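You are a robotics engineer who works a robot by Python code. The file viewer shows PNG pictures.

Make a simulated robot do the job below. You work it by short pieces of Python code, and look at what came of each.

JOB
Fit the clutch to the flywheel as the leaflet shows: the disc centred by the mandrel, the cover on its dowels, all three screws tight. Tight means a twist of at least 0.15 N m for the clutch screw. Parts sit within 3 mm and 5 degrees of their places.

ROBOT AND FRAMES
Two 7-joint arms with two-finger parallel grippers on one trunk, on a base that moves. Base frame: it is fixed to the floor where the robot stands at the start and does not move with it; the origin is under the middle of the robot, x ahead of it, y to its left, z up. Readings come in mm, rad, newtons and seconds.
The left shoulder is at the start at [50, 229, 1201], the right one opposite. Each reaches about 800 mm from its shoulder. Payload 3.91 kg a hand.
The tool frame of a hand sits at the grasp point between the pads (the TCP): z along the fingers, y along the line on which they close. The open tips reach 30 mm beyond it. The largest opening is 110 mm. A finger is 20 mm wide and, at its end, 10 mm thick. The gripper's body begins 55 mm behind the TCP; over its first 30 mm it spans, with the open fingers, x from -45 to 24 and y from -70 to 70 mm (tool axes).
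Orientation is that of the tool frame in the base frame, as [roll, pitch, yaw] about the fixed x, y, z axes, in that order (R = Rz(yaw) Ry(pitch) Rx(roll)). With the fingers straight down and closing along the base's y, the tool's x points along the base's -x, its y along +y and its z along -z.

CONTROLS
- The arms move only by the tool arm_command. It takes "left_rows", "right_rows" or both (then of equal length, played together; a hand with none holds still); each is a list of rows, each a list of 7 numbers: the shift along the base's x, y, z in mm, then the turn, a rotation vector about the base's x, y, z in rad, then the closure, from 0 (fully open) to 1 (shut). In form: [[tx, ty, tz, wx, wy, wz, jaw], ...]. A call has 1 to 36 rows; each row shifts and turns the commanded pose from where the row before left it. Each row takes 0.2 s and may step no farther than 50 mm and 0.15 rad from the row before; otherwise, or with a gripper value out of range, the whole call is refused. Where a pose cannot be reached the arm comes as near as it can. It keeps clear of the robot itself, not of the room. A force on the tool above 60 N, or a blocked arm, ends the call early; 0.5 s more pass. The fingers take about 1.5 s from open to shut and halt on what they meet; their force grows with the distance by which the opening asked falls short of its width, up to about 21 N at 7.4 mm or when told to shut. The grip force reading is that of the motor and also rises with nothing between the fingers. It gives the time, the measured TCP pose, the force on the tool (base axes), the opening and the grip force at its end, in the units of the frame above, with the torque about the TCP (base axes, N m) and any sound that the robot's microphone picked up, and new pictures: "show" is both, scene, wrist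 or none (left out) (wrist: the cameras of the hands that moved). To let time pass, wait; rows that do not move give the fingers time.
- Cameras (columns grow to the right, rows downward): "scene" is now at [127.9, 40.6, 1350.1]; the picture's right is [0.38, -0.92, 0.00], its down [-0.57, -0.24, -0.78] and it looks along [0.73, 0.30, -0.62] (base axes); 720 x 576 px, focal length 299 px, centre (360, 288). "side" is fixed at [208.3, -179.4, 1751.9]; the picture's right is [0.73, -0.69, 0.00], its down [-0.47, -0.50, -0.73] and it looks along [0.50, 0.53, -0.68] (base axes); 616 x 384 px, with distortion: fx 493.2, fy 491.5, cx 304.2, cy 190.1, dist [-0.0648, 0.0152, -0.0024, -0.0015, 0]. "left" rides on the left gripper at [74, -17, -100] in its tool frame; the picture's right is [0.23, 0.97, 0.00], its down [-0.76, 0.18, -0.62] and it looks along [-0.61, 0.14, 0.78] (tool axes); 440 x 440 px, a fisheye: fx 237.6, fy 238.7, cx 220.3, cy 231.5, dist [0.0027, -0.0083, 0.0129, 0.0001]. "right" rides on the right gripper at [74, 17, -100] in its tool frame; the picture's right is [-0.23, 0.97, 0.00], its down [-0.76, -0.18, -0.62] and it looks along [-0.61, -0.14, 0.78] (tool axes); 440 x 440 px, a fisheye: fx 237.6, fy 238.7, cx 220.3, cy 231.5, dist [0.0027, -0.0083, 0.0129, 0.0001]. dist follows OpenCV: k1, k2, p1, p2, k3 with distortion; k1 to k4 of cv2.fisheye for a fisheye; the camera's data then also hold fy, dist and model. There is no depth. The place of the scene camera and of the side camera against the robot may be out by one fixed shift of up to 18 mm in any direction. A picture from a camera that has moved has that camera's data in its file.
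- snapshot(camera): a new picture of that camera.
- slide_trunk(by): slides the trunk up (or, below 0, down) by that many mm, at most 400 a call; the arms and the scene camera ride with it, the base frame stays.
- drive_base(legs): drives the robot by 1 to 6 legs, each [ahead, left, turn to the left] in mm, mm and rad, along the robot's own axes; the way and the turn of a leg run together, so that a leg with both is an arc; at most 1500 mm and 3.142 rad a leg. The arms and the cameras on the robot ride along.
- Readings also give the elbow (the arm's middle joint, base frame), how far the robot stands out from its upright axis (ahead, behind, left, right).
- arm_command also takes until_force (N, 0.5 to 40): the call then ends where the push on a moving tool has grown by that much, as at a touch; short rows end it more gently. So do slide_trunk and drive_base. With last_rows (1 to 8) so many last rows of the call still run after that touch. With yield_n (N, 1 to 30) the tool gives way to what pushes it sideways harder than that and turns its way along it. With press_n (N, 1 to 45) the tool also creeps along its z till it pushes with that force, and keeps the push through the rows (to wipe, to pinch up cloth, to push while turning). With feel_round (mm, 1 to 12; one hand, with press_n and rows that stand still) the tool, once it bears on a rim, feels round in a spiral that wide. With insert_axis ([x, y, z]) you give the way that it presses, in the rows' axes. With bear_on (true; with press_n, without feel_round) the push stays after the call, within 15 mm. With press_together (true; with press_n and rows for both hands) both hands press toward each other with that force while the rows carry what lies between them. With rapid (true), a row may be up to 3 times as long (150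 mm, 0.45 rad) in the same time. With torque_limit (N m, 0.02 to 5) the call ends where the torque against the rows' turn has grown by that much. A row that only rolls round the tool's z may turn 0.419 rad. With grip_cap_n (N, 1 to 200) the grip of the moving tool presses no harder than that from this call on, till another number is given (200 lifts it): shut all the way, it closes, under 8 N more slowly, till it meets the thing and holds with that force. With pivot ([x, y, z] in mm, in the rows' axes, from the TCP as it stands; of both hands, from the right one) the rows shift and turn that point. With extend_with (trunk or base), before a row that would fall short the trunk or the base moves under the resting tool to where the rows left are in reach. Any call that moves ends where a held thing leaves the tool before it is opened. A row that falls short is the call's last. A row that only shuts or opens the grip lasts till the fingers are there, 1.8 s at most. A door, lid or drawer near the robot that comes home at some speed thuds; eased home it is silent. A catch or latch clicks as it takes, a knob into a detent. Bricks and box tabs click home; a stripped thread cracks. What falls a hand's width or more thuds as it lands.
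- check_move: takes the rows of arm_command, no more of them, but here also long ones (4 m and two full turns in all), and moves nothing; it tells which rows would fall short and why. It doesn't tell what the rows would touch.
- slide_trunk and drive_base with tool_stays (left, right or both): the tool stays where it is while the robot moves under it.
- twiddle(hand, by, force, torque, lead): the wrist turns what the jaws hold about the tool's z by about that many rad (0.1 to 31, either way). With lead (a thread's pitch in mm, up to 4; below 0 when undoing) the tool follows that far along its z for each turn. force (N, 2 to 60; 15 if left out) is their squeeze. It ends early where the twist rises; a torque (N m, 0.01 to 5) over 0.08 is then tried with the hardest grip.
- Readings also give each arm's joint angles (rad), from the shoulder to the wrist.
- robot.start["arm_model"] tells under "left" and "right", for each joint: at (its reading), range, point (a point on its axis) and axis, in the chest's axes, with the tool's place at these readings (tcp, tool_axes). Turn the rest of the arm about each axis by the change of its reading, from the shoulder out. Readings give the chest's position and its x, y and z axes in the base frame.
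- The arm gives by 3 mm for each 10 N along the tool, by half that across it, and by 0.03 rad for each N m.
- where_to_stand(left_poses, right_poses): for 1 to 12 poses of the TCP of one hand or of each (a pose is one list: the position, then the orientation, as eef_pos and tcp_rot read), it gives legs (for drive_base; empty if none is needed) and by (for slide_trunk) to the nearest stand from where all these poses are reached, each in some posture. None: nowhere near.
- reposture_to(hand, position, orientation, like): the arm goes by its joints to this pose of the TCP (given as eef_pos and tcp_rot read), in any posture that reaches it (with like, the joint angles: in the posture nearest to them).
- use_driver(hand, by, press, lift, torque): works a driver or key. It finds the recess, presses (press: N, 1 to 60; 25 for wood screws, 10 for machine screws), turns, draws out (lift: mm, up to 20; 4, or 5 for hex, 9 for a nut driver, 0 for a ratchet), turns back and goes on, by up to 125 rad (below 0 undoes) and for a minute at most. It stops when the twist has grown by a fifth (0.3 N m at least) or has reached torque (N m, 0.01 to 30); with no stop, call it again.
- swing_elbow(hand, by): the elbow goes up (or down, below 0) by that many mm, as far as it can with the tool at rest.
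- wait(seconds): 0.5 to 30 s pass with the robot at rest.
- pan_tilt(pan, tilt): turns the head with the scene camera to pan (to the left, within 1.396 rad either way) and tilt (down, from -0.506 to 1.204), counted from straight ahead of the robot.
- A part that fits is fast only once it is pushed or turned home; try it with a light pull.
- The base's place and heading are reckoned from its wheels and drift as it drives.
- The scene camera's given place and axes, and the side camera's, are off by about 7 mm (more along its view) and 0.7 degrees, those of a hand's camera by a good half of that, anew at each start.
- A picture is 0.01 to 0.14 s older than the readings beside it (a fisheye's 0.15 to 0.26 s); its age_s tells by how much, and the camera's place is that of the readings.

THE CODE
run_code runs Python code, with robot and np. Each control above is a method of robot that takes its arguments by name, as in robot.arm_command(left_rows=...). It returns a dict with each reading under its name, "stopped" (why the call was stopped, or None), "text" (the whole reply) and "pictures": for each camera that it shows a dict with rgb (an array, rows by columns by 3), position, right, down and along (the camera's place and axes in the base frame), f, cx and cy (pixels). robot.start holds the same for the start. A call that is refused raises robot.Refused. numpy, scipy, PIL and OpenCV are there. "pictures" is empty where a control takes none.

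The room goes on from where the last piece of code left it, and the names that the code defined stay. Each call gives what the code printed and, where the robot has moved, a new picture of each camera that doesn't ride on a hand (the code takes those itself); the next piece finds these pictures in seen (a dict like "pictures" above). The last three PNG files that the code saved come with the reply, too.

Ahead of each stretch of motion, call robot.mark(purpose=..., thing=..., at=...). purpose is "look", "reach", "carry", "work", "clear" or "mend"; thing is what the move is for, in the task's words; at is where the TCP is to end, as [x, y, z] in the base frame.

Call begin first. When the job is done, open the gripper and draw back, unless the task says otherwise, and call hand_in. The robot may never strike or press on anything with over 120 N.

Request:
begin()

```text
The code runs in /workdir/runs/start0.
time: 0.0
left_eef_pos: [343.7, 474.0, 1121.5]
left_tcp_rot: [-3.141, 0.001, -3.14]
left_force: [0.6, 0.5, 0.4]
left_wrist_torque: [0.0, -0.04, 0.0]
left_width: 110.2
left_gripper_force: 0.0
left_joint angles: [0.414, 1.571, -0.052, 1.852, 1.676, -1.918, 0.302]
left_elbow: [70.8, 539.8, 1207.0]
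right_eef_pos: [416.7, -0.5, 1171.7]
right_tcp_rot: [-3.141, -0.001, 3.141]
right_force: [-0.4, 1.0, 0.0]
right_wrist_torque: [0.02, -0.02, 0.04]
right_width: 109.9
right_gripper_force: 0.0
right_joint angles: [1.649, 0.18, -1.152, 1.567, -1.487, 2.002, -1.719]
right_elbow: [354.1, -265.2, 1234.5]
trunk travel left (down, up): [-421.0, 82.0]
robot x, y, heading: [-2.4, -1.0, -0.001]
stands out: [461.0, 295.0, 594.0, 330.0]
chest position: [1.1, -0.4, 1202.1]
chest axes: [[1.0, 0.0, 0.0], [0.0, 1.0, 0.0], [0.0, 0.0, 1.0]]
head pan, tilt: [0.391, 0.668]
at 0 s; pictures: scene, side
```

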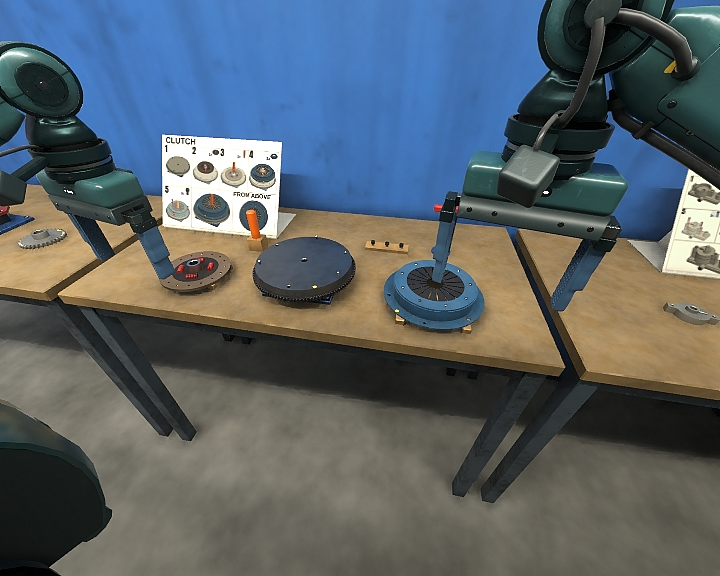

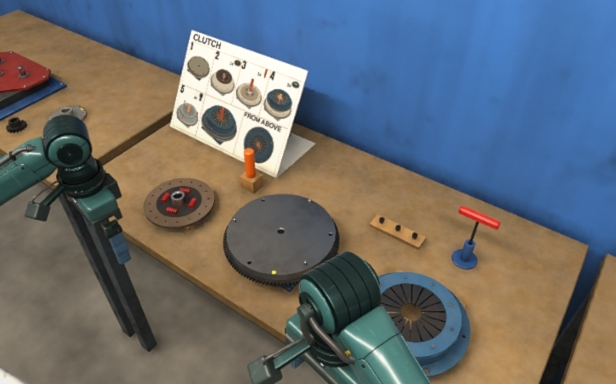

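```python
from PIL import Image
import cv2, json
print(robot.start.keys())
print(robot.start['text'])
print(robot.start['arm_model'])
P={}
for c in ['scene','side','left','right']:
    r=robot.snapshot(camera=c)
    P[c]=r['pictures'][c]
    print(c,{k:v for k,v in P[c].items() if k!='rgb'})
def crop(p,box,s,name):
    a=p['rgb'] if isinstance(p,dict) else p
    im=Image.fromarray(np.asarray(a,dtype=np.uint8)).crop(box)
    im=im.resize((int(im.width*s),int(im.height*s)),Image.BICUBIC); im.save(name); return im
crop(P['scene'],(150,125,300,245),8,'a.png')
crop(P['side'],(160,20,320,200),6,'b.png')
Image.fromarray(np.hstack([P['left']['rgb'],P['right']['rgb']])).resize((1760,880),Image.BICUBIC).save('c.png')
```

```text
dict_keys(['stopped', 'text', 'time', 'left_eef_pos', 'left_tcp_rot', 'left_force', 'left_wrist_torque', 'left_width', 'left_gripper_force', 'left_joint angles', 'left_elbow', 'right_eef_pos', 'right_tcp_rot', 'right_force', 'right_wrist_torque', 'right_width', 'right_gripper_force', 'right_joint angles', 'right_elbow', 'trunk travel left (down, up)', 'robot x, y, heading', 'stands out', 'chest position', 'chest axes', 'head pan, tilt', 'pictures', 'arm_model'])
time: 0.0
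left_eef_pos: [343.7, 474.0, 1121.5]
left_tcp_rot: [-3.141, 0.001, -3.14]
left_force: [0.6, 0.5, 0.4]
left_wrist_torque: [0.0, -0.04, 0.0]
left_width: 110.2
left_gripper_force: 0.0
left_joint angles: [0.414, 1.571, -0.052, 1.852, 1.676, -1.918, 0.302]
left_elbow: [70.8, 539.8, 1207.0]
right_eef_pos: [416.7, -0.5, 1171.7]
right_tcp_rot: [-3.141, -0.001, 3.141]
right_force: [-0.4, 1.0, 0.0]
right_wrist_torque: [0.02, -0.02, 0.04]
right_width: 109.9
right_gripper_force: 0.0
right_joint angles: [1.649, 0.18, -1.152, 1.567, -1.487, 2.002, -1.719]
right_elbow: [354.1, -265.2, 1234.5]
trunk travel left (down, up): [-421.0, 82.0]
robot x, y, heading: [-2.4, -1.0, -0.001]
stands out: [461.0, 295.0, 594.0, 330.0]
chest position: [1.1, -0.4, 1202.1]
chest axes: [[1.0, 0.0, 0.0], [0.0, 1.0, 0.0], [0.0, 0.0, 1.0]]
head pan, tilt: [0.391, 0.668]
{'left': {'at': [0.41434, 1.5701, -0.05184, 1.85232, 1.67587, -1.91847, 0.30212], 'range': [[-1.15192, 2.96706], [-0.40143, 2.56563], [-2.56563, 2.56563], [0.03491, 2.51327], [-2.86234, 2.86234], [-2.00713, 2.00713], [-3.00197, 3.00197]], 'point': [[50.0, 164.6, 0.0], [50.0, 229.0, 0.0], [50.0, 322.0, -0.1], [68.8, 539.0, 6.9], [160.2, 531.5, 41.6], [343.4, 474.8, 111.1], [343.4, 474.8, 56.1]], 'axis': [[0.0, -1.0, 0.0], [0.9154, 0.0, 0.4026], [-0.0003, -1.0, 0.0006], [0.3547, -0.0007, -0.935], [-0.8981, 0.2779, -0.3409], [-0.2958, -0.9552, 0.0006], [-0.0001, 0.0007, 1.0]], 'slides': [False, False, False, False, False, False, False], 'tcp': [343.4, 474.7, -78.9], 'tool_axes': [[-1.0, -0.0019, -0.0001], [-0.0019, 1.0, -0.0007], [0.0001, -0.0007, -1.0]]}, 'right': {'at': [1.64986, 0.17907, -1.15262, 1.56713, -1.48685, 2.00189, -1.71845], 'range': [[-1.15192, 2.96706], [-0.40143, 2.56563], [-2.56563, 2.56563], [0.03491, 2.51327], [-2.86234, 2.86234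], [-2.00713, 2.00713], [-3.00197, 3.00197]], 'point': [[50.0, -164.6, 0.0], [50.0, -229.0, 0.0], [141.2, -245.6, 7.2], [356.7, -266.2, 32.4], [389.1, -183.6, 74.1], [416.4, -0.3, 159.3], [416.4, -0.3, 104.3]], 'axis': [[0.0, -1.0, 0.0], [0.0789, 0.0, -0.9969], [0.981, -0.178, 0.0776], [-0.1442, -0.3996, 0.9053], [0.1337, 0.8986, 0.4179], [-0.9891, 0.1472, 0.0001], [0.0, 0.0001, -1.0]], 'slides': [False, False, False, False, False, False, False], 'tcp': [416.4, -0.2, -30.7], 'tool_axes': [[-1.0, 0.0001, 0.0], [0.0001, 1.0, 0.0001], [0.0, 0.0001, -1.0]]}}
scene {'position': array([ 127.9,   40.6, 1350.1]), 'right': array([ 0.3807, -0.9247,  0.    ]), 'down': array([-0.5732, -0.236 , -0.7847]), 'along': array([ 0.7256,  0.2987, -0.6199]), 'f': 299.2, 'cx': 360.0, 'cy': 288.0, 'age_s': 0.099}
side {'position': array([ 208.3, -179.4, 1751.9]), 'right': array([ 0.7271, -0.6866,  0.    ]), 'down': array([-0.469 , -0.4966, -0.7304]), 'along': array([ 0.5014,  0.531 , -0.6831]), 'f': 493.2, 'cx': 304.2, 'cy': 190.1, 'fy': 491.5, 'dist': array([-0.0648,  0.0152, -0.0024, -0.0015,  0.    ]), 'model': 'radial', 'age_s': 0.096}
left {'position': array([ 270.3,  456.9, 1222.8]), 'right': array([-2.293e-01,  9.733e-01, -3.000e-04]), 'down': array([0.7607, 0.1793, 0.6238]), 'along': array([ 0.6072,  0.1429, -0.7816]), 'f': 237.6, 'cx': 220.3, 'cy': 231.5, 'fy': 238.7, 'dist': array([ 0.0027, -0.0083,  0.0129,  0.0001]), 'model': 'fisheye', 'age_s': 0.194}
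right {'position': array([ 343.4,   16.5, 1270.7]), 'right': array([2.274e-01, 9.738e-01, 5.000e-04]), 'down': array([ 0.7626, -0.1784,  0.6218]), 'along': array([ 0.6056, -0.141 , -0.7832]), 'f': 237.6, 'cx': 220.3, 'cy': 231.5, 'fy': 238.7, 'dist': array([ 0.0027, -0.0083,  0.0129,  0.0001]), 'model': 'fisheye', 'age_s': 0.207}
at 0 s; pictures: a.png, b.png, c.png
```

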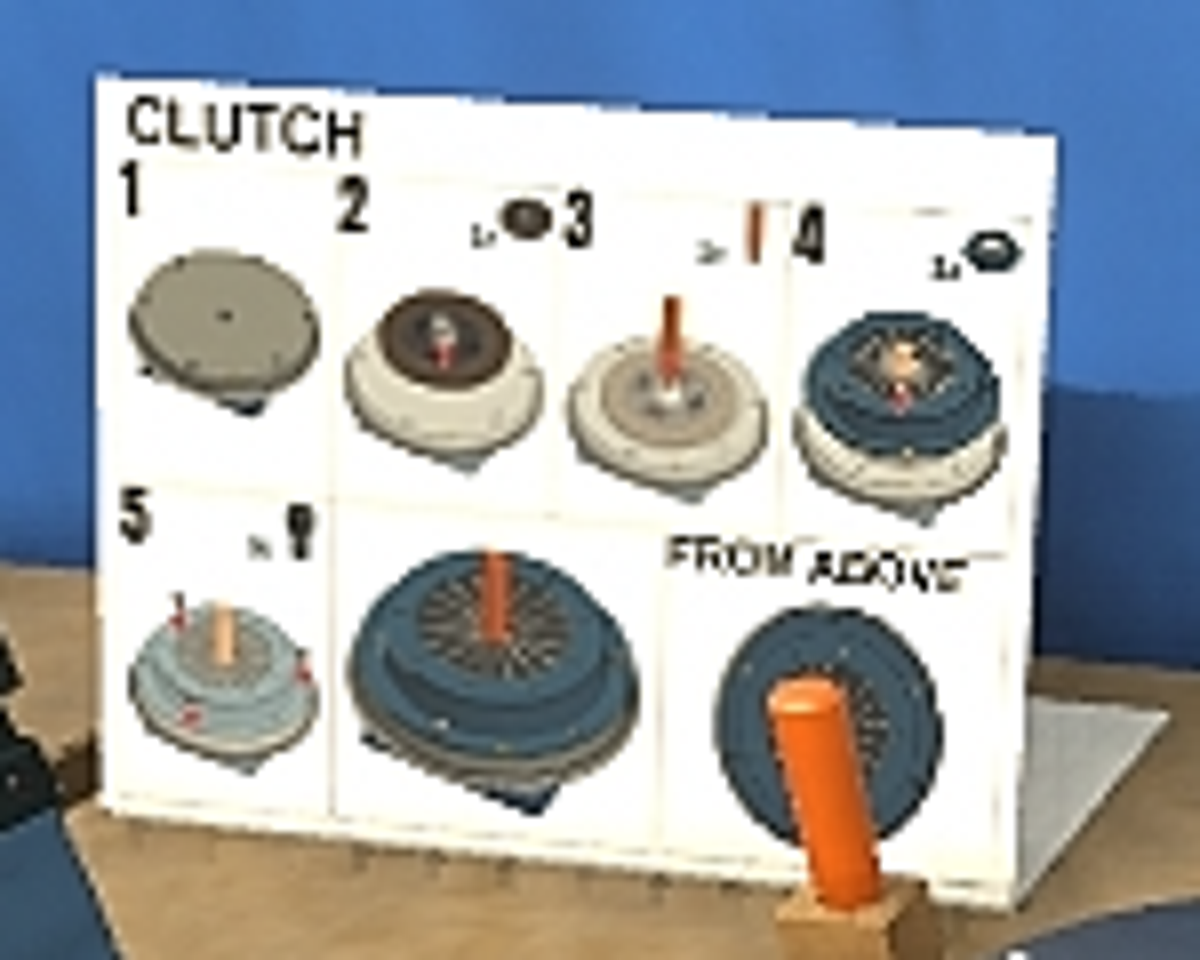

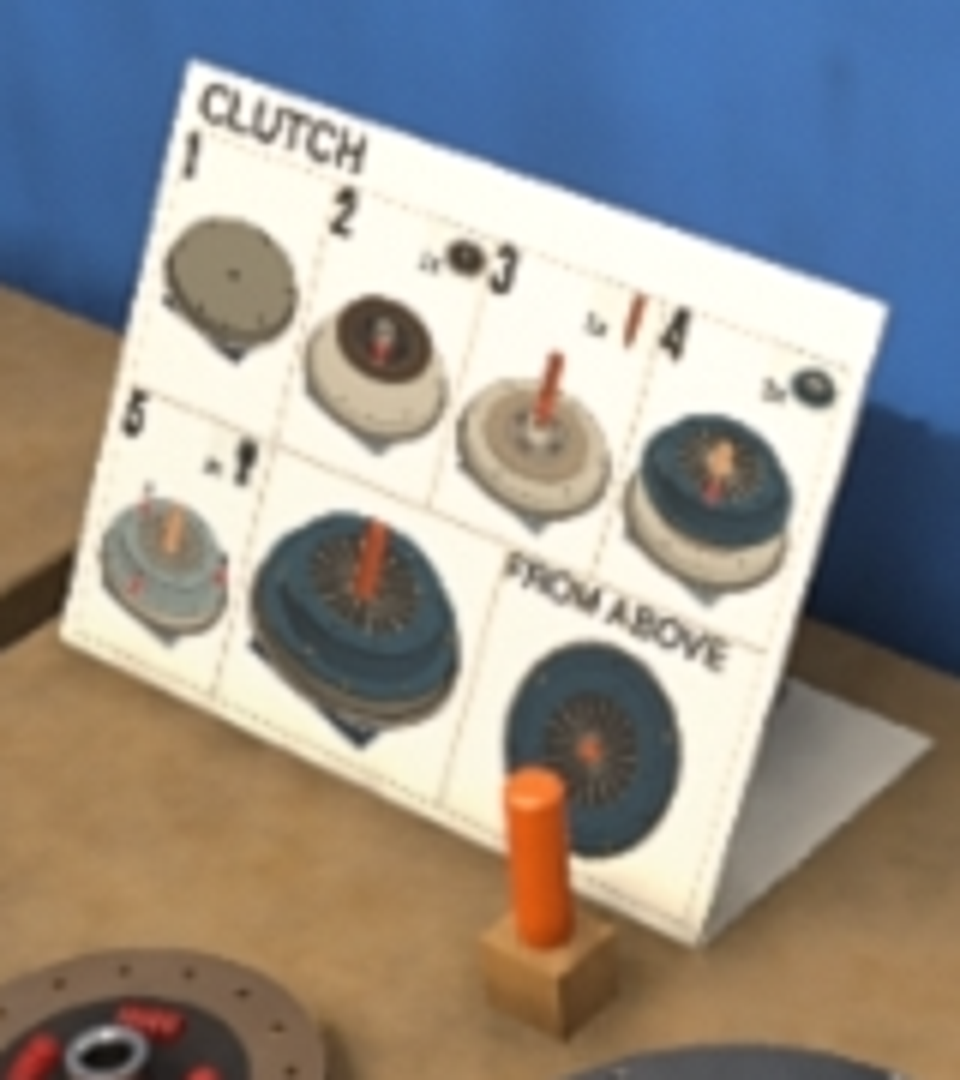

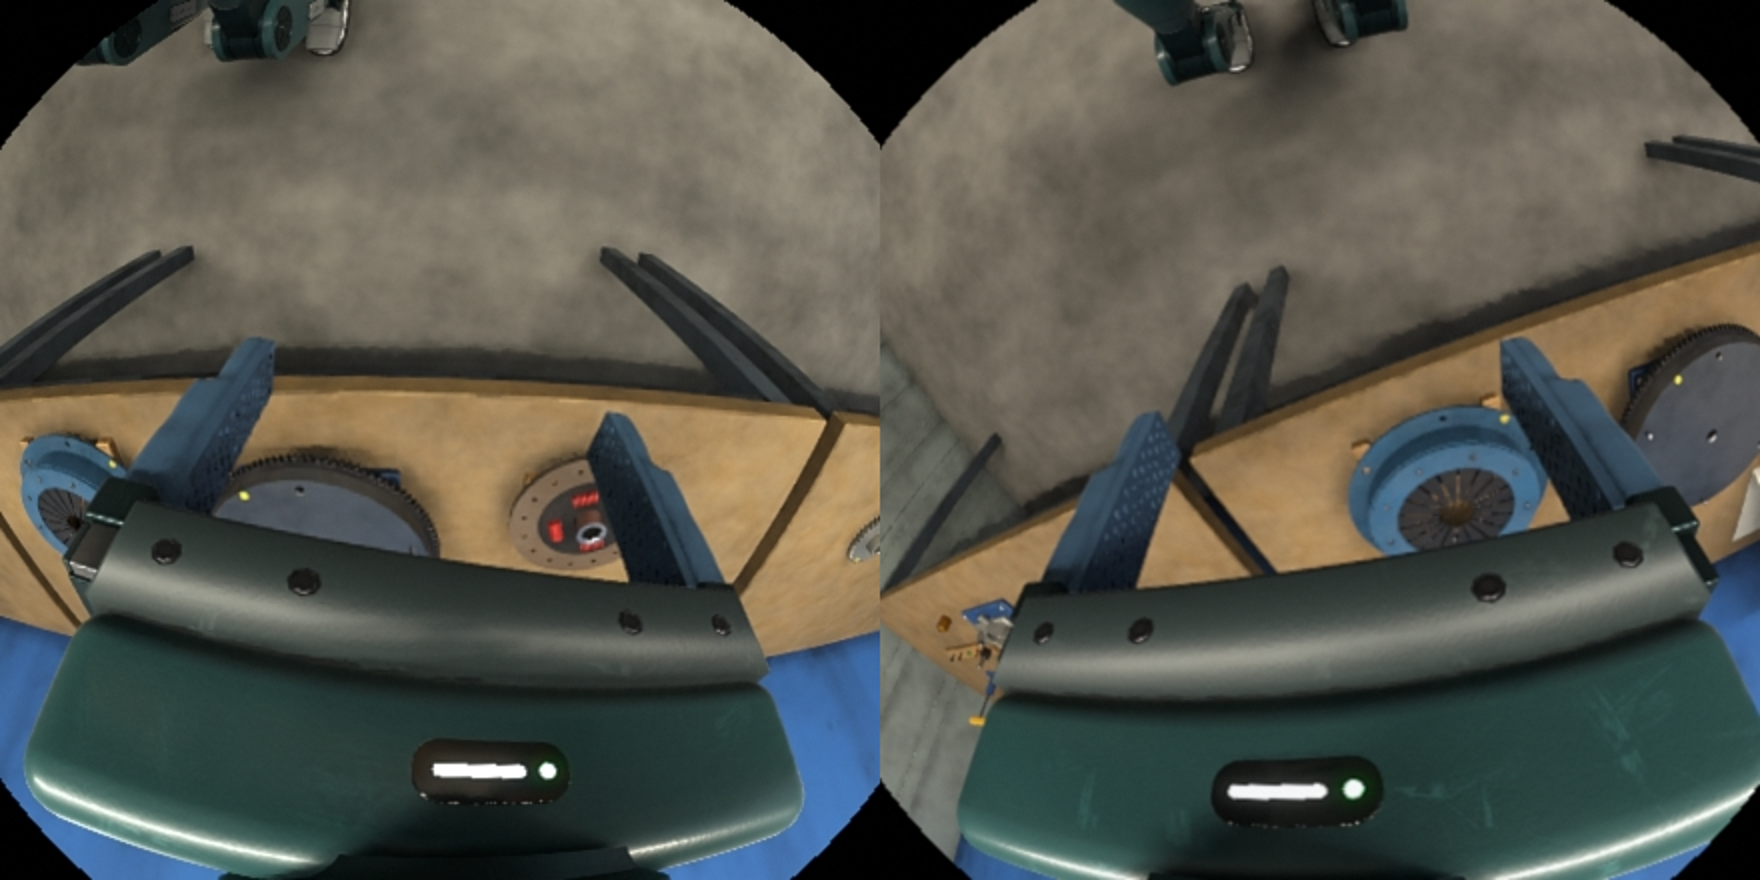

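```python
def avg(cam,n=6):
    ps=[robot.snapshot(camera=cam)['pictures'][cam] for i in range(n)]
    p=dict(ps[-1]); p['rgb']=np.mean([np.asarray(q['rgb'],float) for q in ps],0).round().astype(np.uint8); return p
S0=avg('scene'); D0=avg('side')
def gcrop(p,box,s,name,step=10,pts=None,gamma=1.0):
    from PIL import ImageDraw
    a=p['rgb'] if isinstance(p,dict) else p
    a=(255*(np.asarray(a,float)/255)**gamma).astype(np.uint8)
    im=Image.fromarray(a).crop(box)
    im=im.resize((int(im.width*s),int(im.height*s)),Image.BICUBIC)
    d=ImageDraw.Draw(im)
    for x in range((box[0]//step+1)*step,box[2],step):
        X=(x+0.5-box[0])*s; d.line([(X,0),(X,8)],fill=(255,255,0)); d.text((X+2,8),str(x),fill=(255,255,0))
    for y in range((box[1]//step+1)*step,box[3],step):
        Y=(y+0.5-box[1])*s; d.line([(0,Y),(8,Y)],fill=(255,255,0)); d.text((10,Y-5),str(y),fill=(255,255,0))
    if pts is not None:
        for q in pts:
            X=(q[0]+0.5-box[0])*s;Y=(q[1]+0.5-box[1])*s
            d.ellipse([X-1.2,Y-1.2,X+1.2,Y+1.2],fill=(0,255,0))
    if name: im.save(name)
    return im
gcrop(S0,(150,200,370,320),7,'a.png')
gcrop(S0,(350,190,510,345),8,'b.png')
gcrop(D0,(135,140,355,300),7,'c.png')
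```

```text
at 0 s; pictures: a.png, b.png, c.png
```

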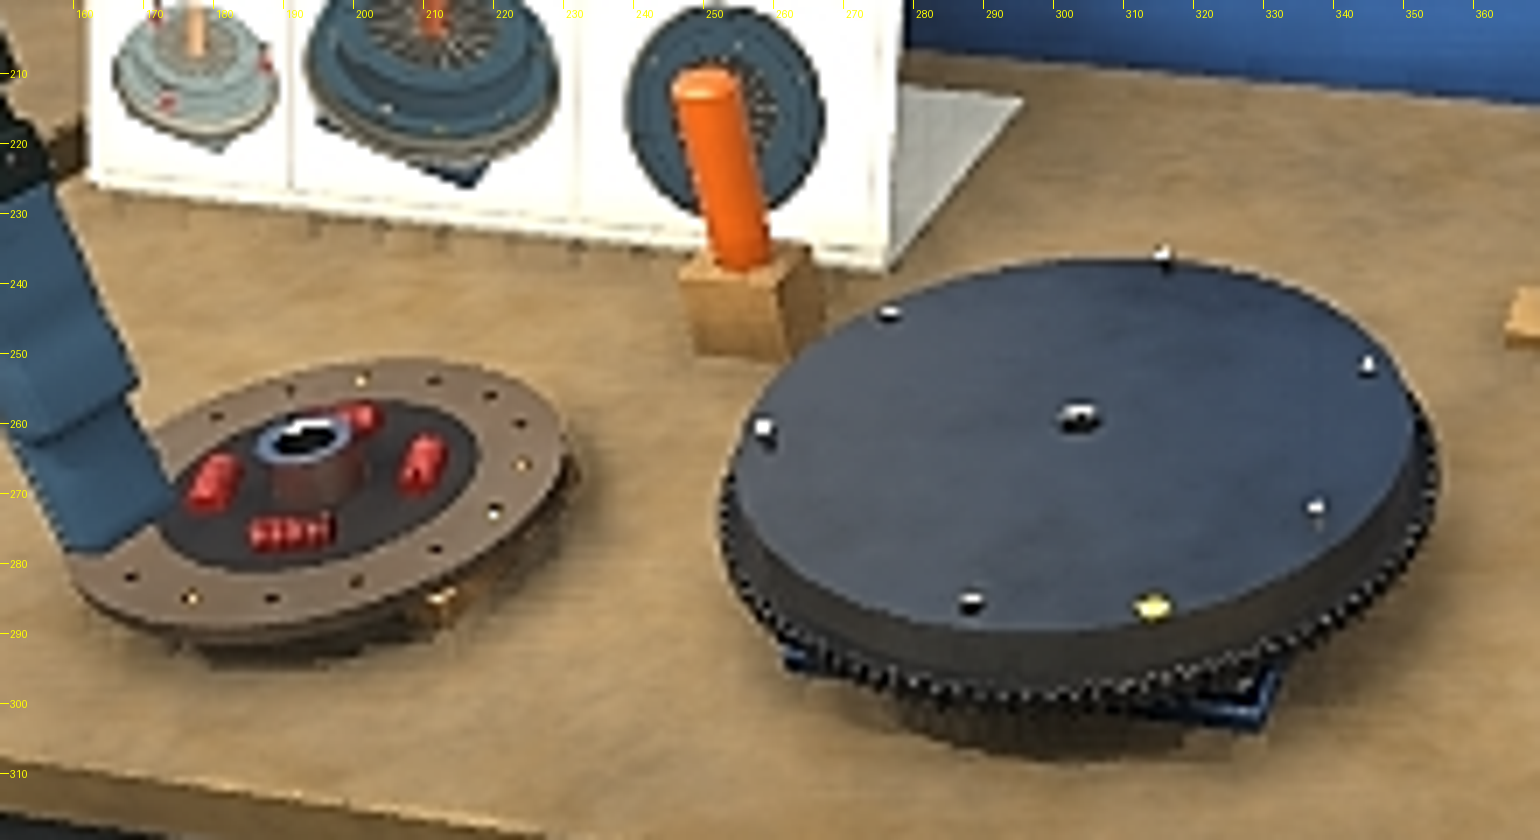

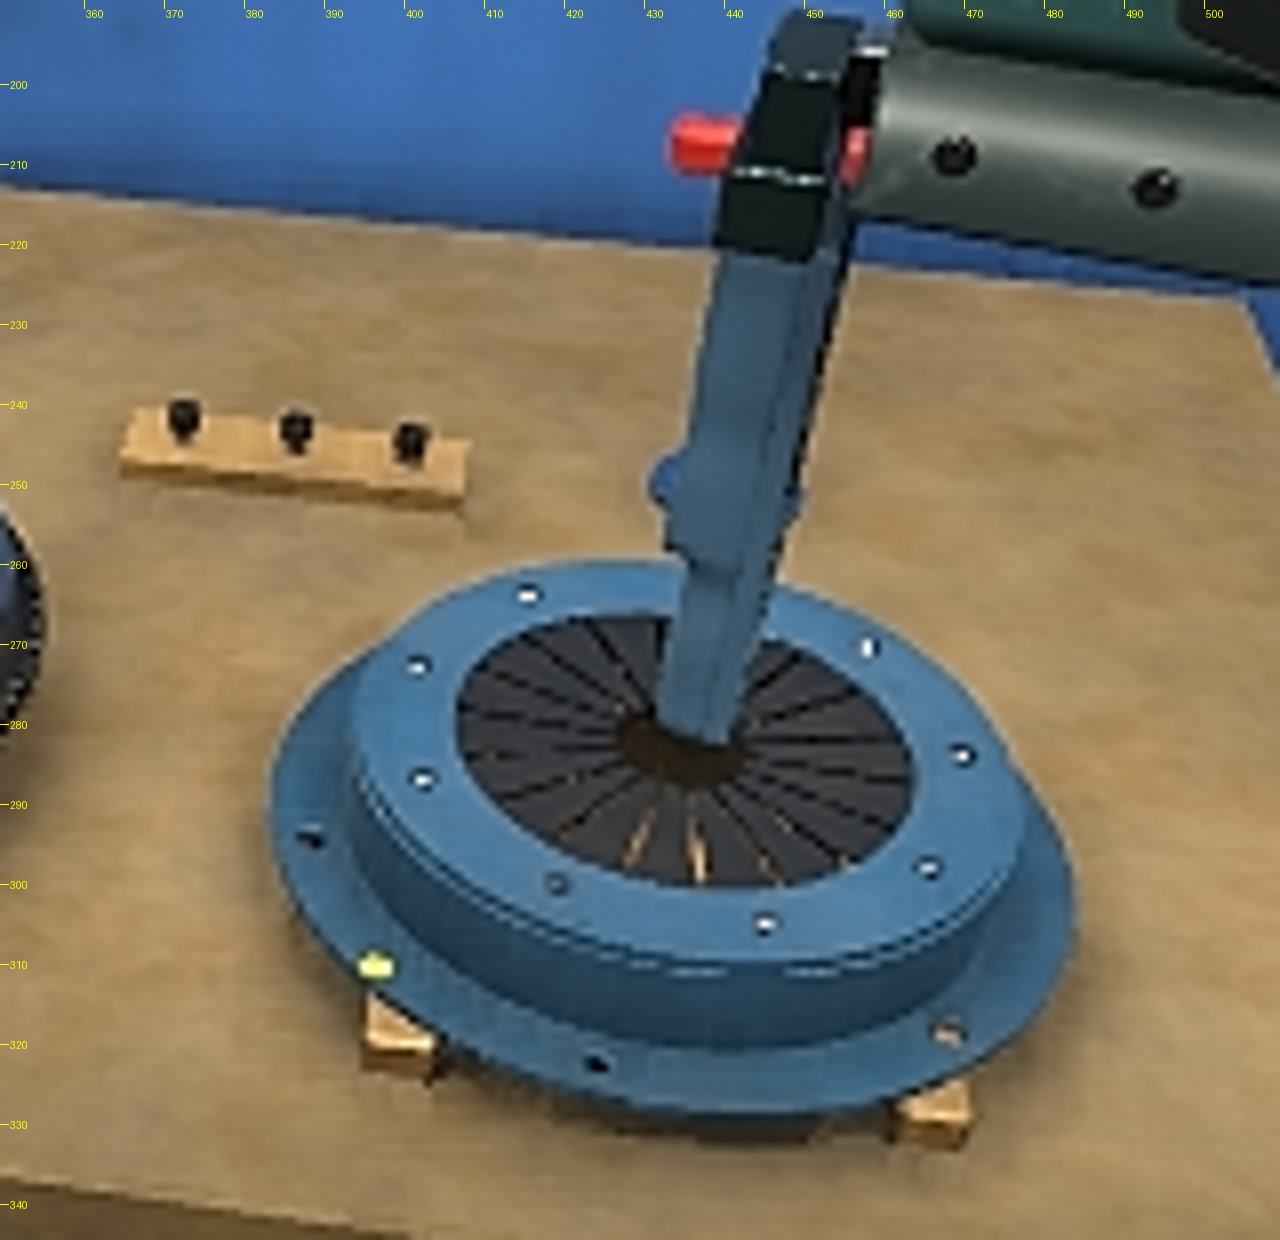

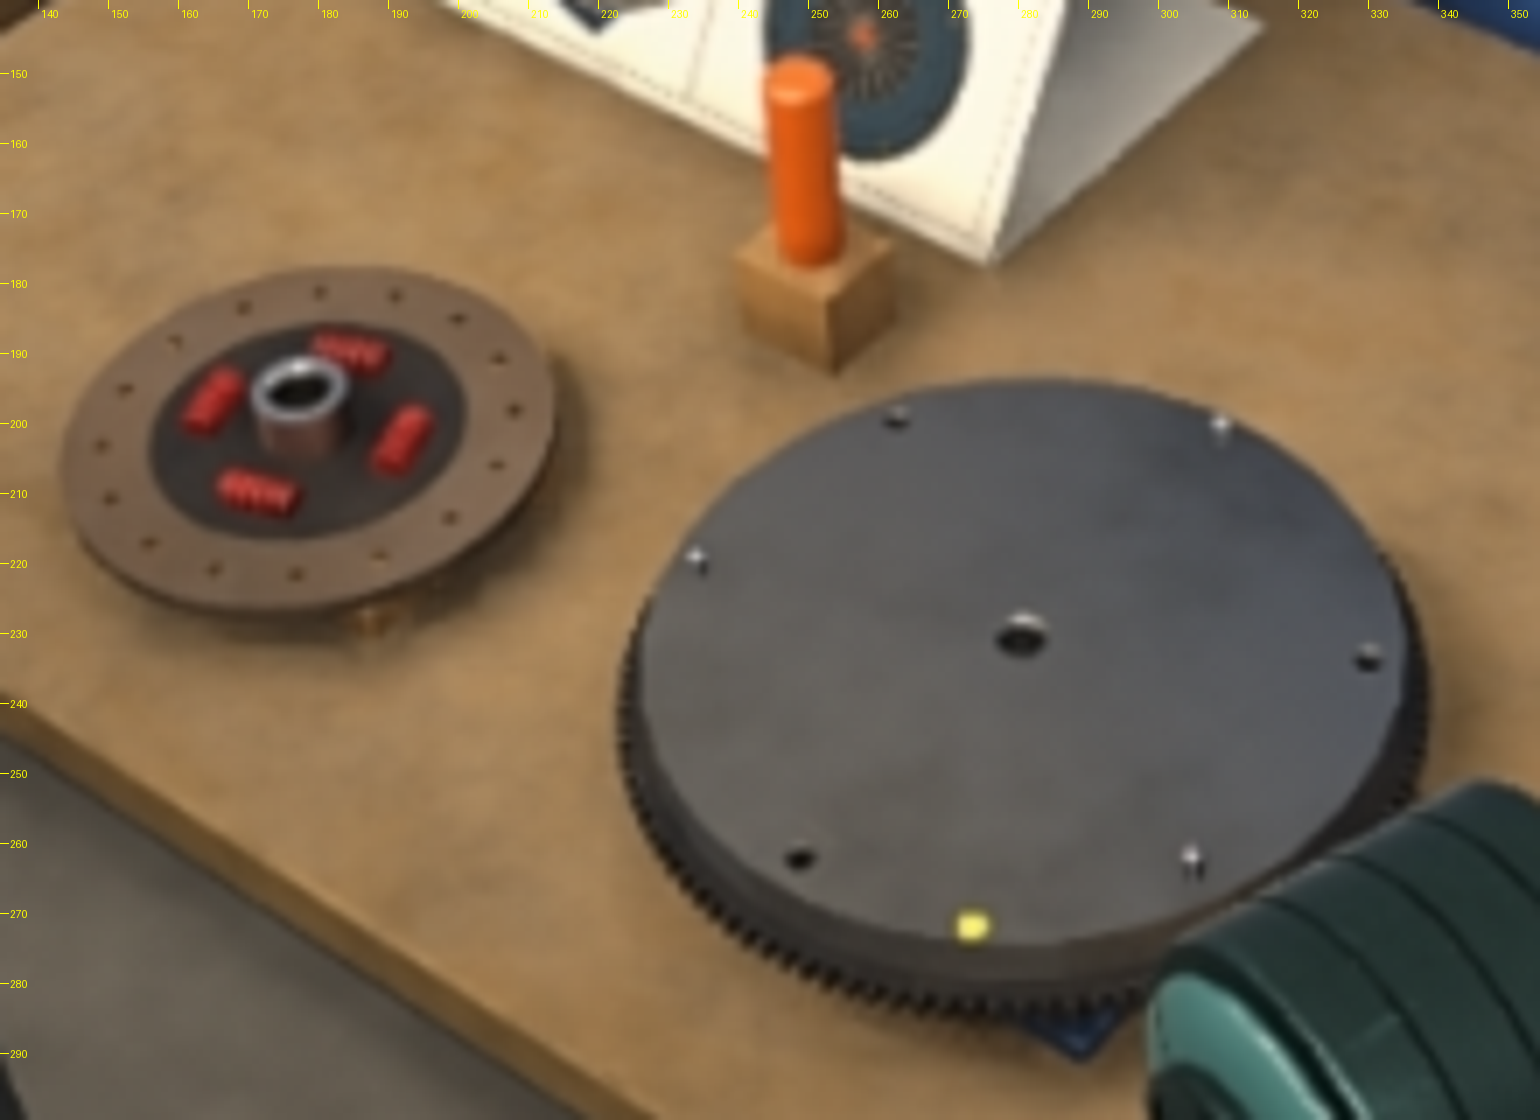

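```python
L0=avg('left'); R0=avg('right')
gcrop(D0,(360,195,520,384),7,'a.png')
gcrop(R0,(220,150,440,290),7,'b.png')
gcrop(L0,(0,190,330,300),5,'c.png')
```

```text
at 0 s; pictures: a.png, b.png, c.png
```

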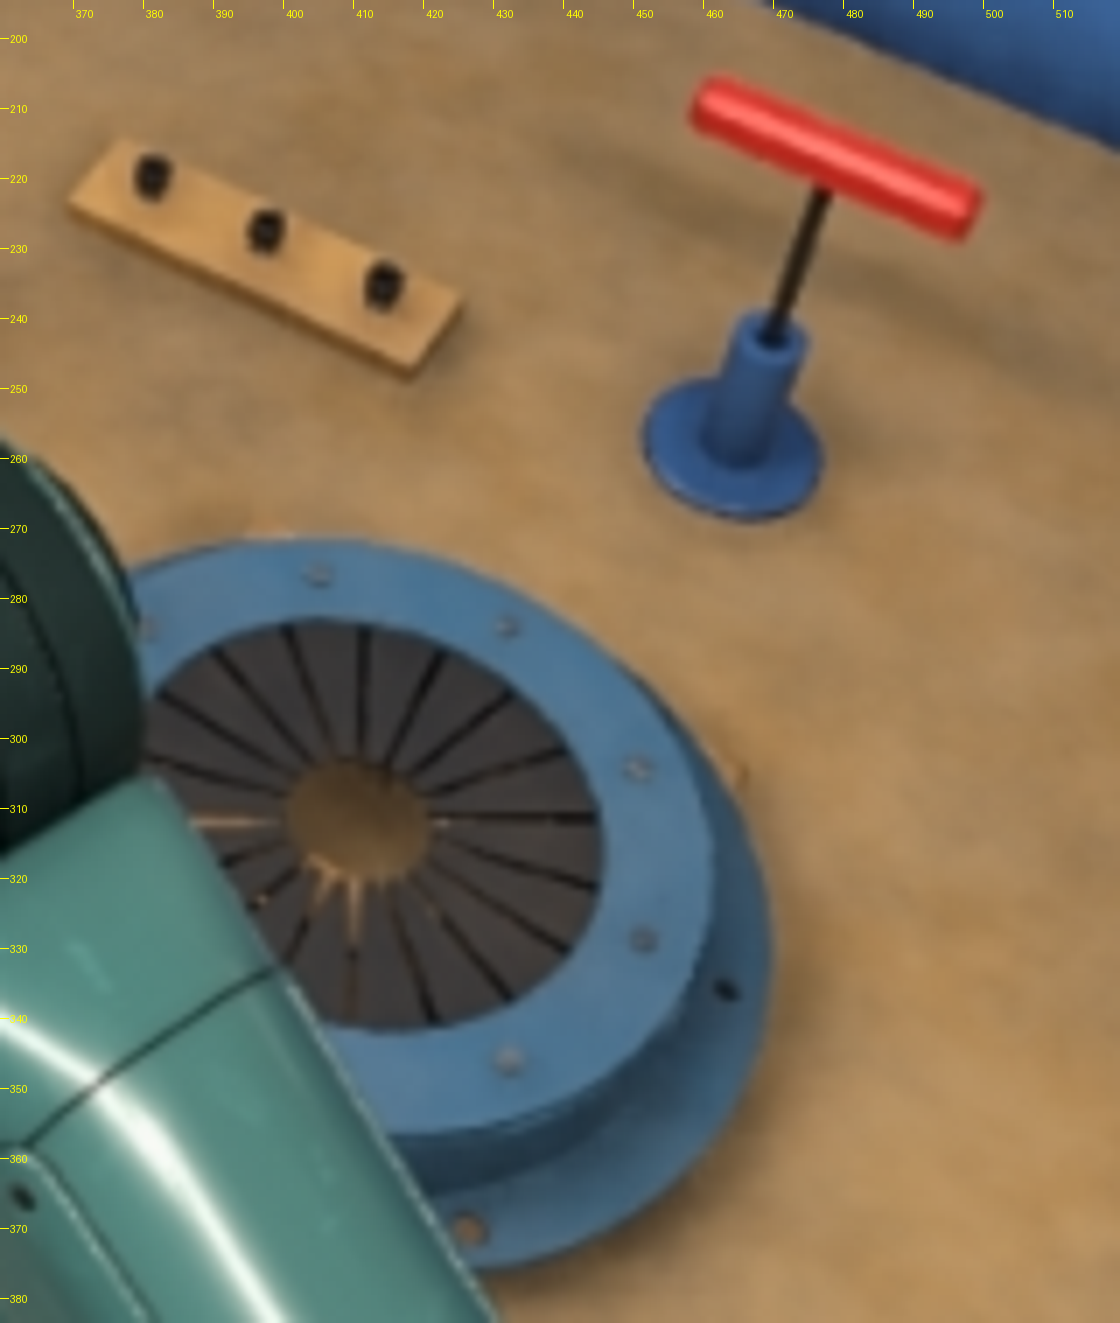

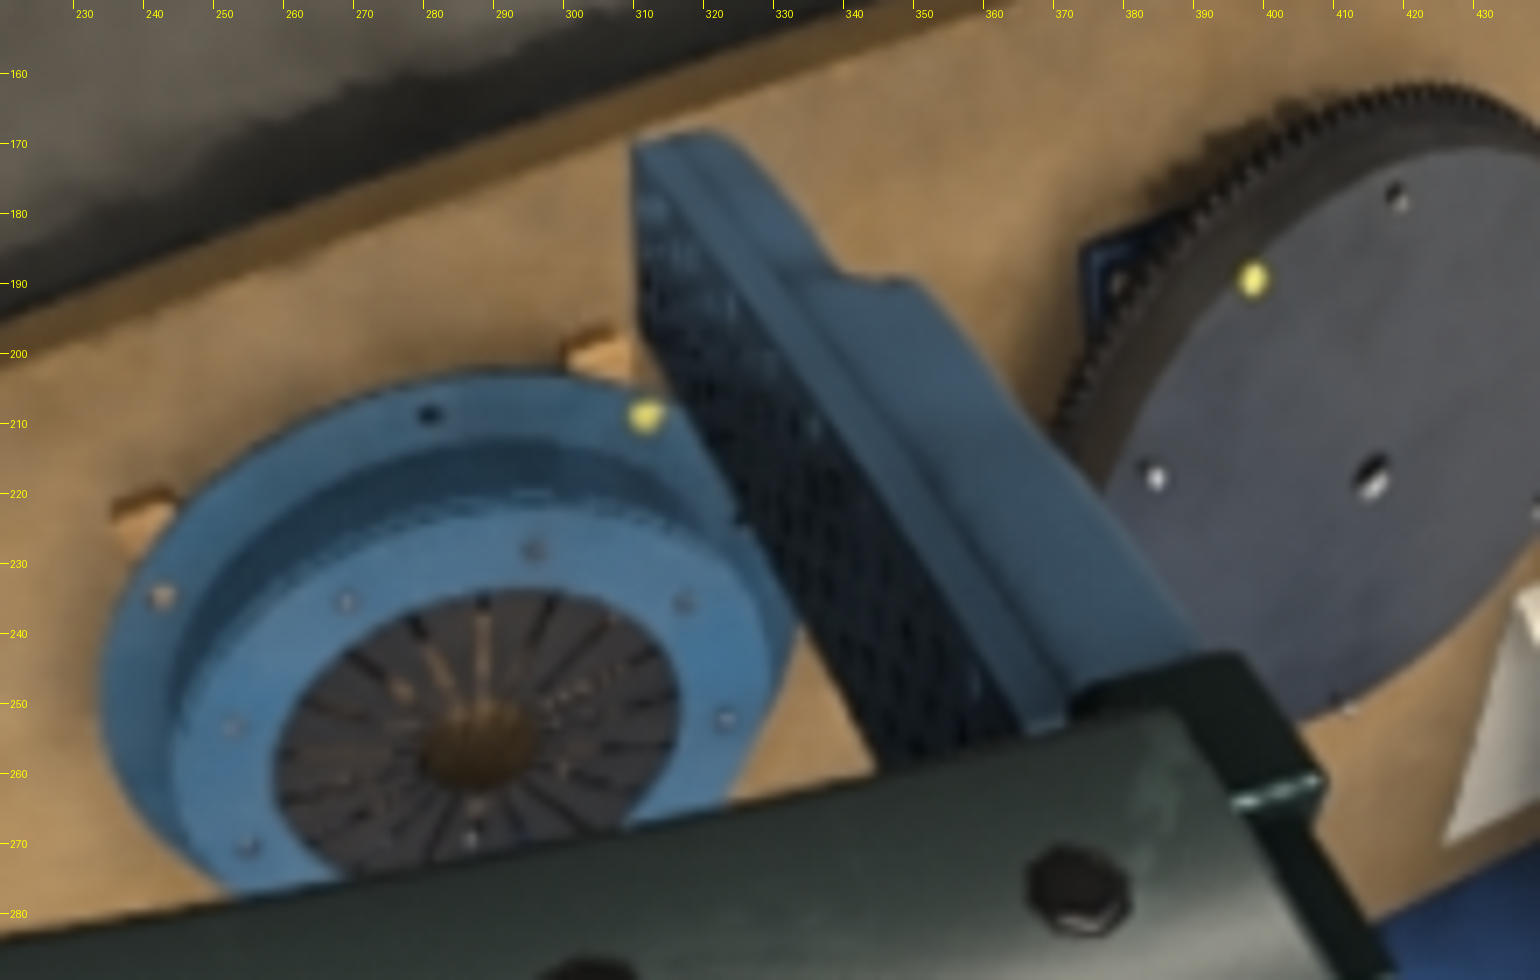

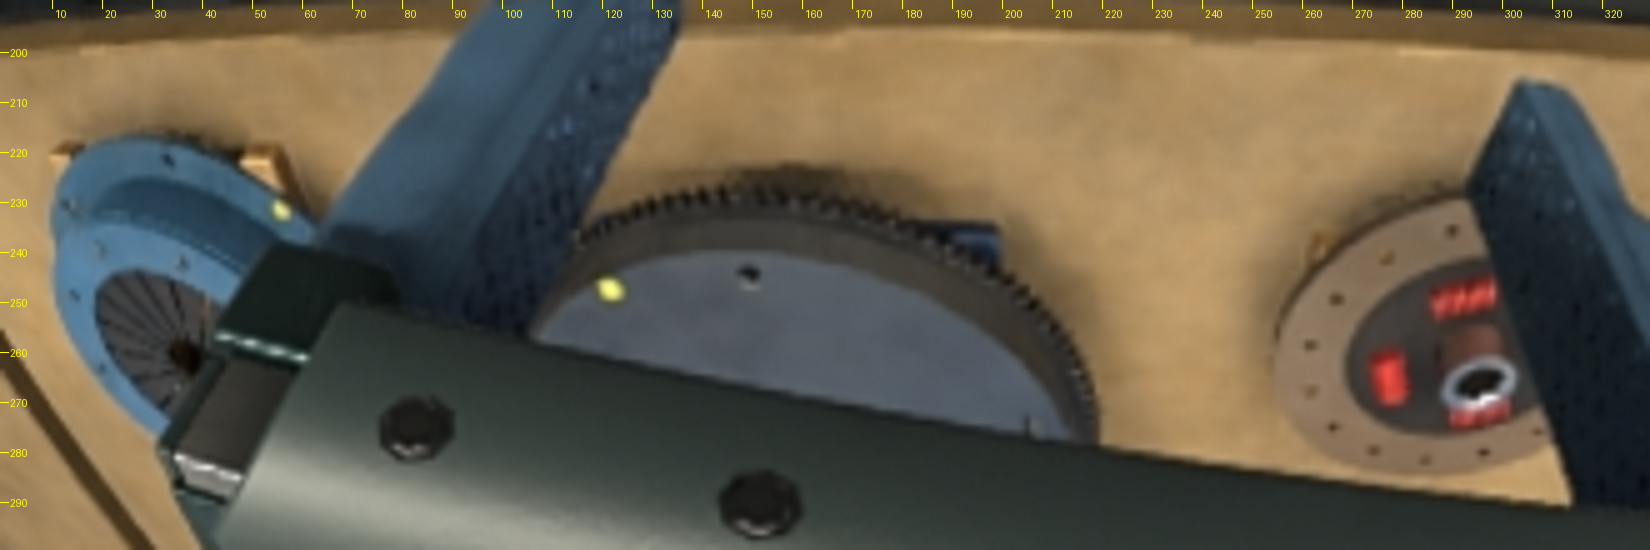

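```python
from scipy.spatial.transform import Rotation as Rot
from scipy.optimize import least_squares
np.set_printoptions(precision=2,suppress=True,linewidth=160)
def camR(p): 
    M=np.array([p['right'],p['down'],p['along']],float).T
    u,s,vt=np.linalg.svd(M); return u@vt
def proj(p,X):
    X=np.atleast_2d(np.asarray(X,float))
    Q=(X-p['position'])@camR(p)
    fx=p['f'];fy=p.get('fy',fx);m=p.get('model')
    if m=='fisheye':
        r=np.hypot(Q[:,0],Q[:,1]);th=np.arctan2(r,Q[:,2]);k=p['dist']
        td=th*(1+k[0]*th**2+k[1]*th**4+k[2]*th**6+k[3]*th**8)
        x=Q[:,0]/np.maximum(r,1e-9)*td;y=Q[:,1]/np.maximum(r,1e-9)*td
    else:
        x=Q[:,0]/Q[:,2];y=Q[:,1]/Q[:,2]
        if m=='radial':
            k1,k2,p1,p2,k3=p['dist'];r2=x*x+y*y;g=1+k1*r2+k2*r2**2+k3*r2**3
            x,y=x*g+2*p1*x*y+p2*(r2+2*x*x),y*g+p1*(r2+2*y*y)+2*p2*x*y
    return np.c_[fx*x+p['cx'],fy*y+p['cy']]
def ray(p,uv):
    uv=np.atleast_2d(np.asarray(uv,float));fx=p['f'];fy=p.get('fy',fx);m=p.get('model')
    x=(uv[:,0]-p['cx'])/fx;y=(uv[:,1]-p['cy'])/fy
    if m=='fisheye':
        td=np.hypot(x,y);th=td.copy();k=p['dist']
        for i in range(20): th=td/(1+k[0]*th**2+k[1]*th**4+k[2]*th**6+k[3]*th**8)
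        s=np.sin(th)/np.maximum(td,1e-9);d=np.c_[x*s,y*s,np.cos(th)]
    else:
        if m=='radial':
            q=cv2.undistortPoints(np.c_[x,y][:,None],np.eye(3),np.array(p['dist']))[:,0];x,y=q[:,0],q[:,1]
        d=np.c_[x,y,np.ones_like(x)]
    d=d/np.linalg.norm(d,axis=1)[:,None]
    return d@camR(p).T
def onz(p,uv,z):
    d=ray(p,uv);t=(z-p['position'][2])/d[:,2];return np.squeeze(p['position']+d*t[:,None])
def tri(obs):
    A=np.zeros((3,3));b=np.zeros(3)
    for p,uv in obs:
        d=ray(p,uv)[0];M=np.eye(3)-np.outer(d,d);A+=M;b+=M@p['position']
    X=np.linalg.solve(A,b)
    return X,[np.round(proj(p,X)[0]-uv,1).tolist() for p,uv in obs]
F={
'fy':dict(S=(314.1,286.3),D=(273.5,271.9),R=(398.6,189.5),L=(121.7,247.4)),
'fc':dict(S=(303.7,259.4),D=(280.5,230.4),R=(415.6,217.6)),
'h1':dict(S=(288.3,285.7),D=(248.9,262.0),R=(419.1,177.6),L=(149.4,244.6)),
'h2':dict(S=(276.6,244.5),D=(262.6,199.3)),
'h3':dict(S=(345,252),D=(330,233.5)),
'd1t':dict(S=(337.6,272),D=(304.8,261.9),R=(384.8,217.8)),
'd2t':dict(S=(258.6,260.6),D=(233.9,218.9)),
'd3t':dict(S=(315.7,236),D=(309,200)),
'cy':dict(S=(396.5,310.2),R=(311.8,208.9),L=(55.8,231.5)),
'ch1':dict(S=(424.1,322.5),R=(281,208.8),L=(33.2,221.6)),
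'ch2':dict(S=(467.9,318.3),R=(242.8,234.7),D=(426.5,370.2),L=(13.3,231)),
'hub':dict(S=(192.9,262),D=(177.4,195.3),L=(295.3,266)),
'mt':dict(S=(250.3,211.6),D=(248.6,150.8)),
's1':dict(S=(372.5,240.8),D=(381.4,218.6)),
's2':dict(S=(386.6,242.3),D=(397.7,226.3)),
's3':dict(S=(401,243.8),D=(414.5,234)),
'cc':dict(S=(434.5,283),D=(410.7,311.6),R=(287.8,256.2)),
}
C0=dict(S=S0,D=D0,R=R0,L=L0)
for k,v in F.items():
    print(k,*tri([(C0[c],uv) for c,uv in v.items()]))
```

```text
fy [600.44 341.4  909.77] [[4.2, 3.3], [-3.3, -1.2], [1.4, 0.4], [0.5, 2.5]]
fc [695.99 426.83 906.03] [[3.8, 3.1], [-2.8, -2.5], [1.4, 1.1]]
h1 [577.82 397.04 911.27] [[4.5, 3.3], [-3.4, -0.9], [1.6, 0.4], [0.6, 2.7]]
h2 [722.57 527.17 919.71] [[4.1, 1.7], [-4.0, -2.8]]
h3 [770.63 340.3  910.65] [[3.3, 1.9], [-3.2, -3.3]]
d1t [669.27 315.1  913.21] [[3.2, 3.0], [-2.6, -2.5], [1.2, 1.4]]
d2t [627.04 514.95 927.23] [[4.3, 1.5], [-4.0, -2.6]]
d3t [802.93 446.85 921.91] [[3.8, 1.9], [-3.8, -3.2]]
cy [639.9  152.92 867.38] [[2.2, 2.8], [2.7, -0.6], [-0.2, 2.1]]
ch1 [626.2   84.79 866.11] [[1.9, 2.6], [2.4, -0.7], [-0.3, 2.0]]
ch2 [682.64 -10.24 860.75] [[3.9, 3.5], [0.2, 0.6], [-3.7, -2.2], [0.5, 2.0]]
hub [576.37 688.27 907.86] [[5.6, 2.3], [-5.2, -0.1], [0.9, 3.8]]
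mt [771.84 638.55 978.94] [[4.6, 1.6], [-4.5, -2.5]]
s1 [929.35 315.6  867.12] [[3.3, 2.1], [-3.4, -3.7]]
s2 [940.47 271.74 865.13] [[3.2, 2.1], [-3.3, -3.8]]
s3 [952.1  227.67 863.16] [[3.1, 2.1], [-3.1, -3.8]]
cc [755.46  86.61 883.67] [[3.0, 3.2], [-2.2, -3.1], [1.1, 1.3]]
at 0 s; pictures: none, as the robot has not moved
```

```python
for uv in [(60,294),(200,316),(400,345),(563,367)]: print(onz(S0,np.array(uv)+[3,2.5],845))
for uv in [(163,135),(282,142)]: pass
print(tri([(S0,(162.3,134.5)),(D0,(191.5,30))]), tri([(S0,(282,142)),(D0,(308,71))]), tri([(S0,(276.5,238)),(D0,(276,177.5))]))
AM=robot.start['arm_model']
def fk(h,q,all=False):
    m=AM[h];R=np.eye(3);t=np.zeros(3);pts=[]
    for i in range(7):
        p=np.array(m['point'][i]);a=np.array(m['axis'][i]);a=a/np.linalg.norm(a)
        pts.append(R@p+t)
        Ri=Rot.from_rotvec(a*(q[i]-m['at'][i])).as_matrix()
        t=t+R@(p-Ri@p);R=R@Ri
    pos=R@np.array(m['tcp'])+t;T=R@np.array(m['tool_axes']).T
    return (pos,T,pts) if all else (pos,T)
def Rdown(yaw):  # yaw=0: camera toward -x, closing along y
    return Rot.from_euler('z',yaw).as_matrix()@np.diag([-1.,1,-1])
def ik(h,pos,R,q0,w=0.5):
    rg=np.array(AM[h]['range']);q0=np.clip(q0,rg[:,0]+.011,rg[:,1]-.011)
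    def f(q):
        p,T=fk(h,q);return np.r_[p-pos,300*Rot.from_matrix(T@R.T).as_rotvec(),w*(q-q0)]
    s=least_squares(f,q0,bounds=(rg[:,0]+.01,rg[:,1]-.01));return s.x,np.linalg.norm(s.fun[:6])
for h in ['left','right']:
    p,T,pts=fk(h,AM[h]['at'],True);print(h,np.linalg.norm(pts[3]-pts[1]),np.linalg.norm(pts[5]-pts[3]))
# wheels
print(onz(R0,(178,20),40),onz(R0,(228,8),40),onz(L0,(165,12),40))
```

```text
[388.57 992.22 845.  ]
[465.22 589.   845.  ]
[561.65 117.99 845.  ]
[ 631.76 -203.11  845.  ]
(array([ 884.86, 1031.32, 1132.83]), [[6.0, 1.7], [-5.6, -1.9]]) (array([ 983.34,  644.01, 1121.86]), [[4.2, 2.0], [-4.6, -2.8]]) (array([841.21, 619.93, 859.88]), [[4.0, 1.6], [-4.2, -2.8]])
left 310.64618137038156 300.6400505588036
right 310.64206089967917 300.6168824267858
[  31.03 -112.22   40.  ] [ 31.15 126.41  40.  ] [ 26.55 144.55  40.  ]
at 0 s; pictures: none, as the robot has not moved
```

```python
a=gcrop(R0,(100,0,300,60),6,None,gamma=0.6);b=gcrop(L0,(20,0,220,60),6,None,gamma=0.6)
Image.fromarray(np.vstack([a,b])).save('a.png')
H=0.2
def uv2w(u,v,z): return [u*np.cos(H)-v*np.sin(H),u*np.sin(H)+v*np.cos(H),z]
def rpy(R): return Rot.from_matrix(R).as_euler('xyz').tolist()
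def pose(u,v,z,yawd): return uv2w(u,v,z)+rpy(Rdown(H+np.radians(yawd)))
lp=[pose(701,560,920,0),pose(767,280,1080,0),pose(883,472,980,0),pose(812,11,900,-126),pose(712,356,950,-54)]
rp=[pose(702,-141,900,54),pose(822,204,950,126),pose(975,125,890,-90),pose(986,-93,960,-90),pose(812,373,1050,-90),pose(645,274,1050,-90),pose(645,274,950,-90)]
print(robot.where_to_stand(left_poses=lp,right_poses=rp)['text'])
print(uv2w(390,195,0))
```

```text
legs: None
by: None
[np.float64(343.4854458530473), np.float64(268.594021689116), 0]
at 0 s; pictures: scene, side, a.png
```

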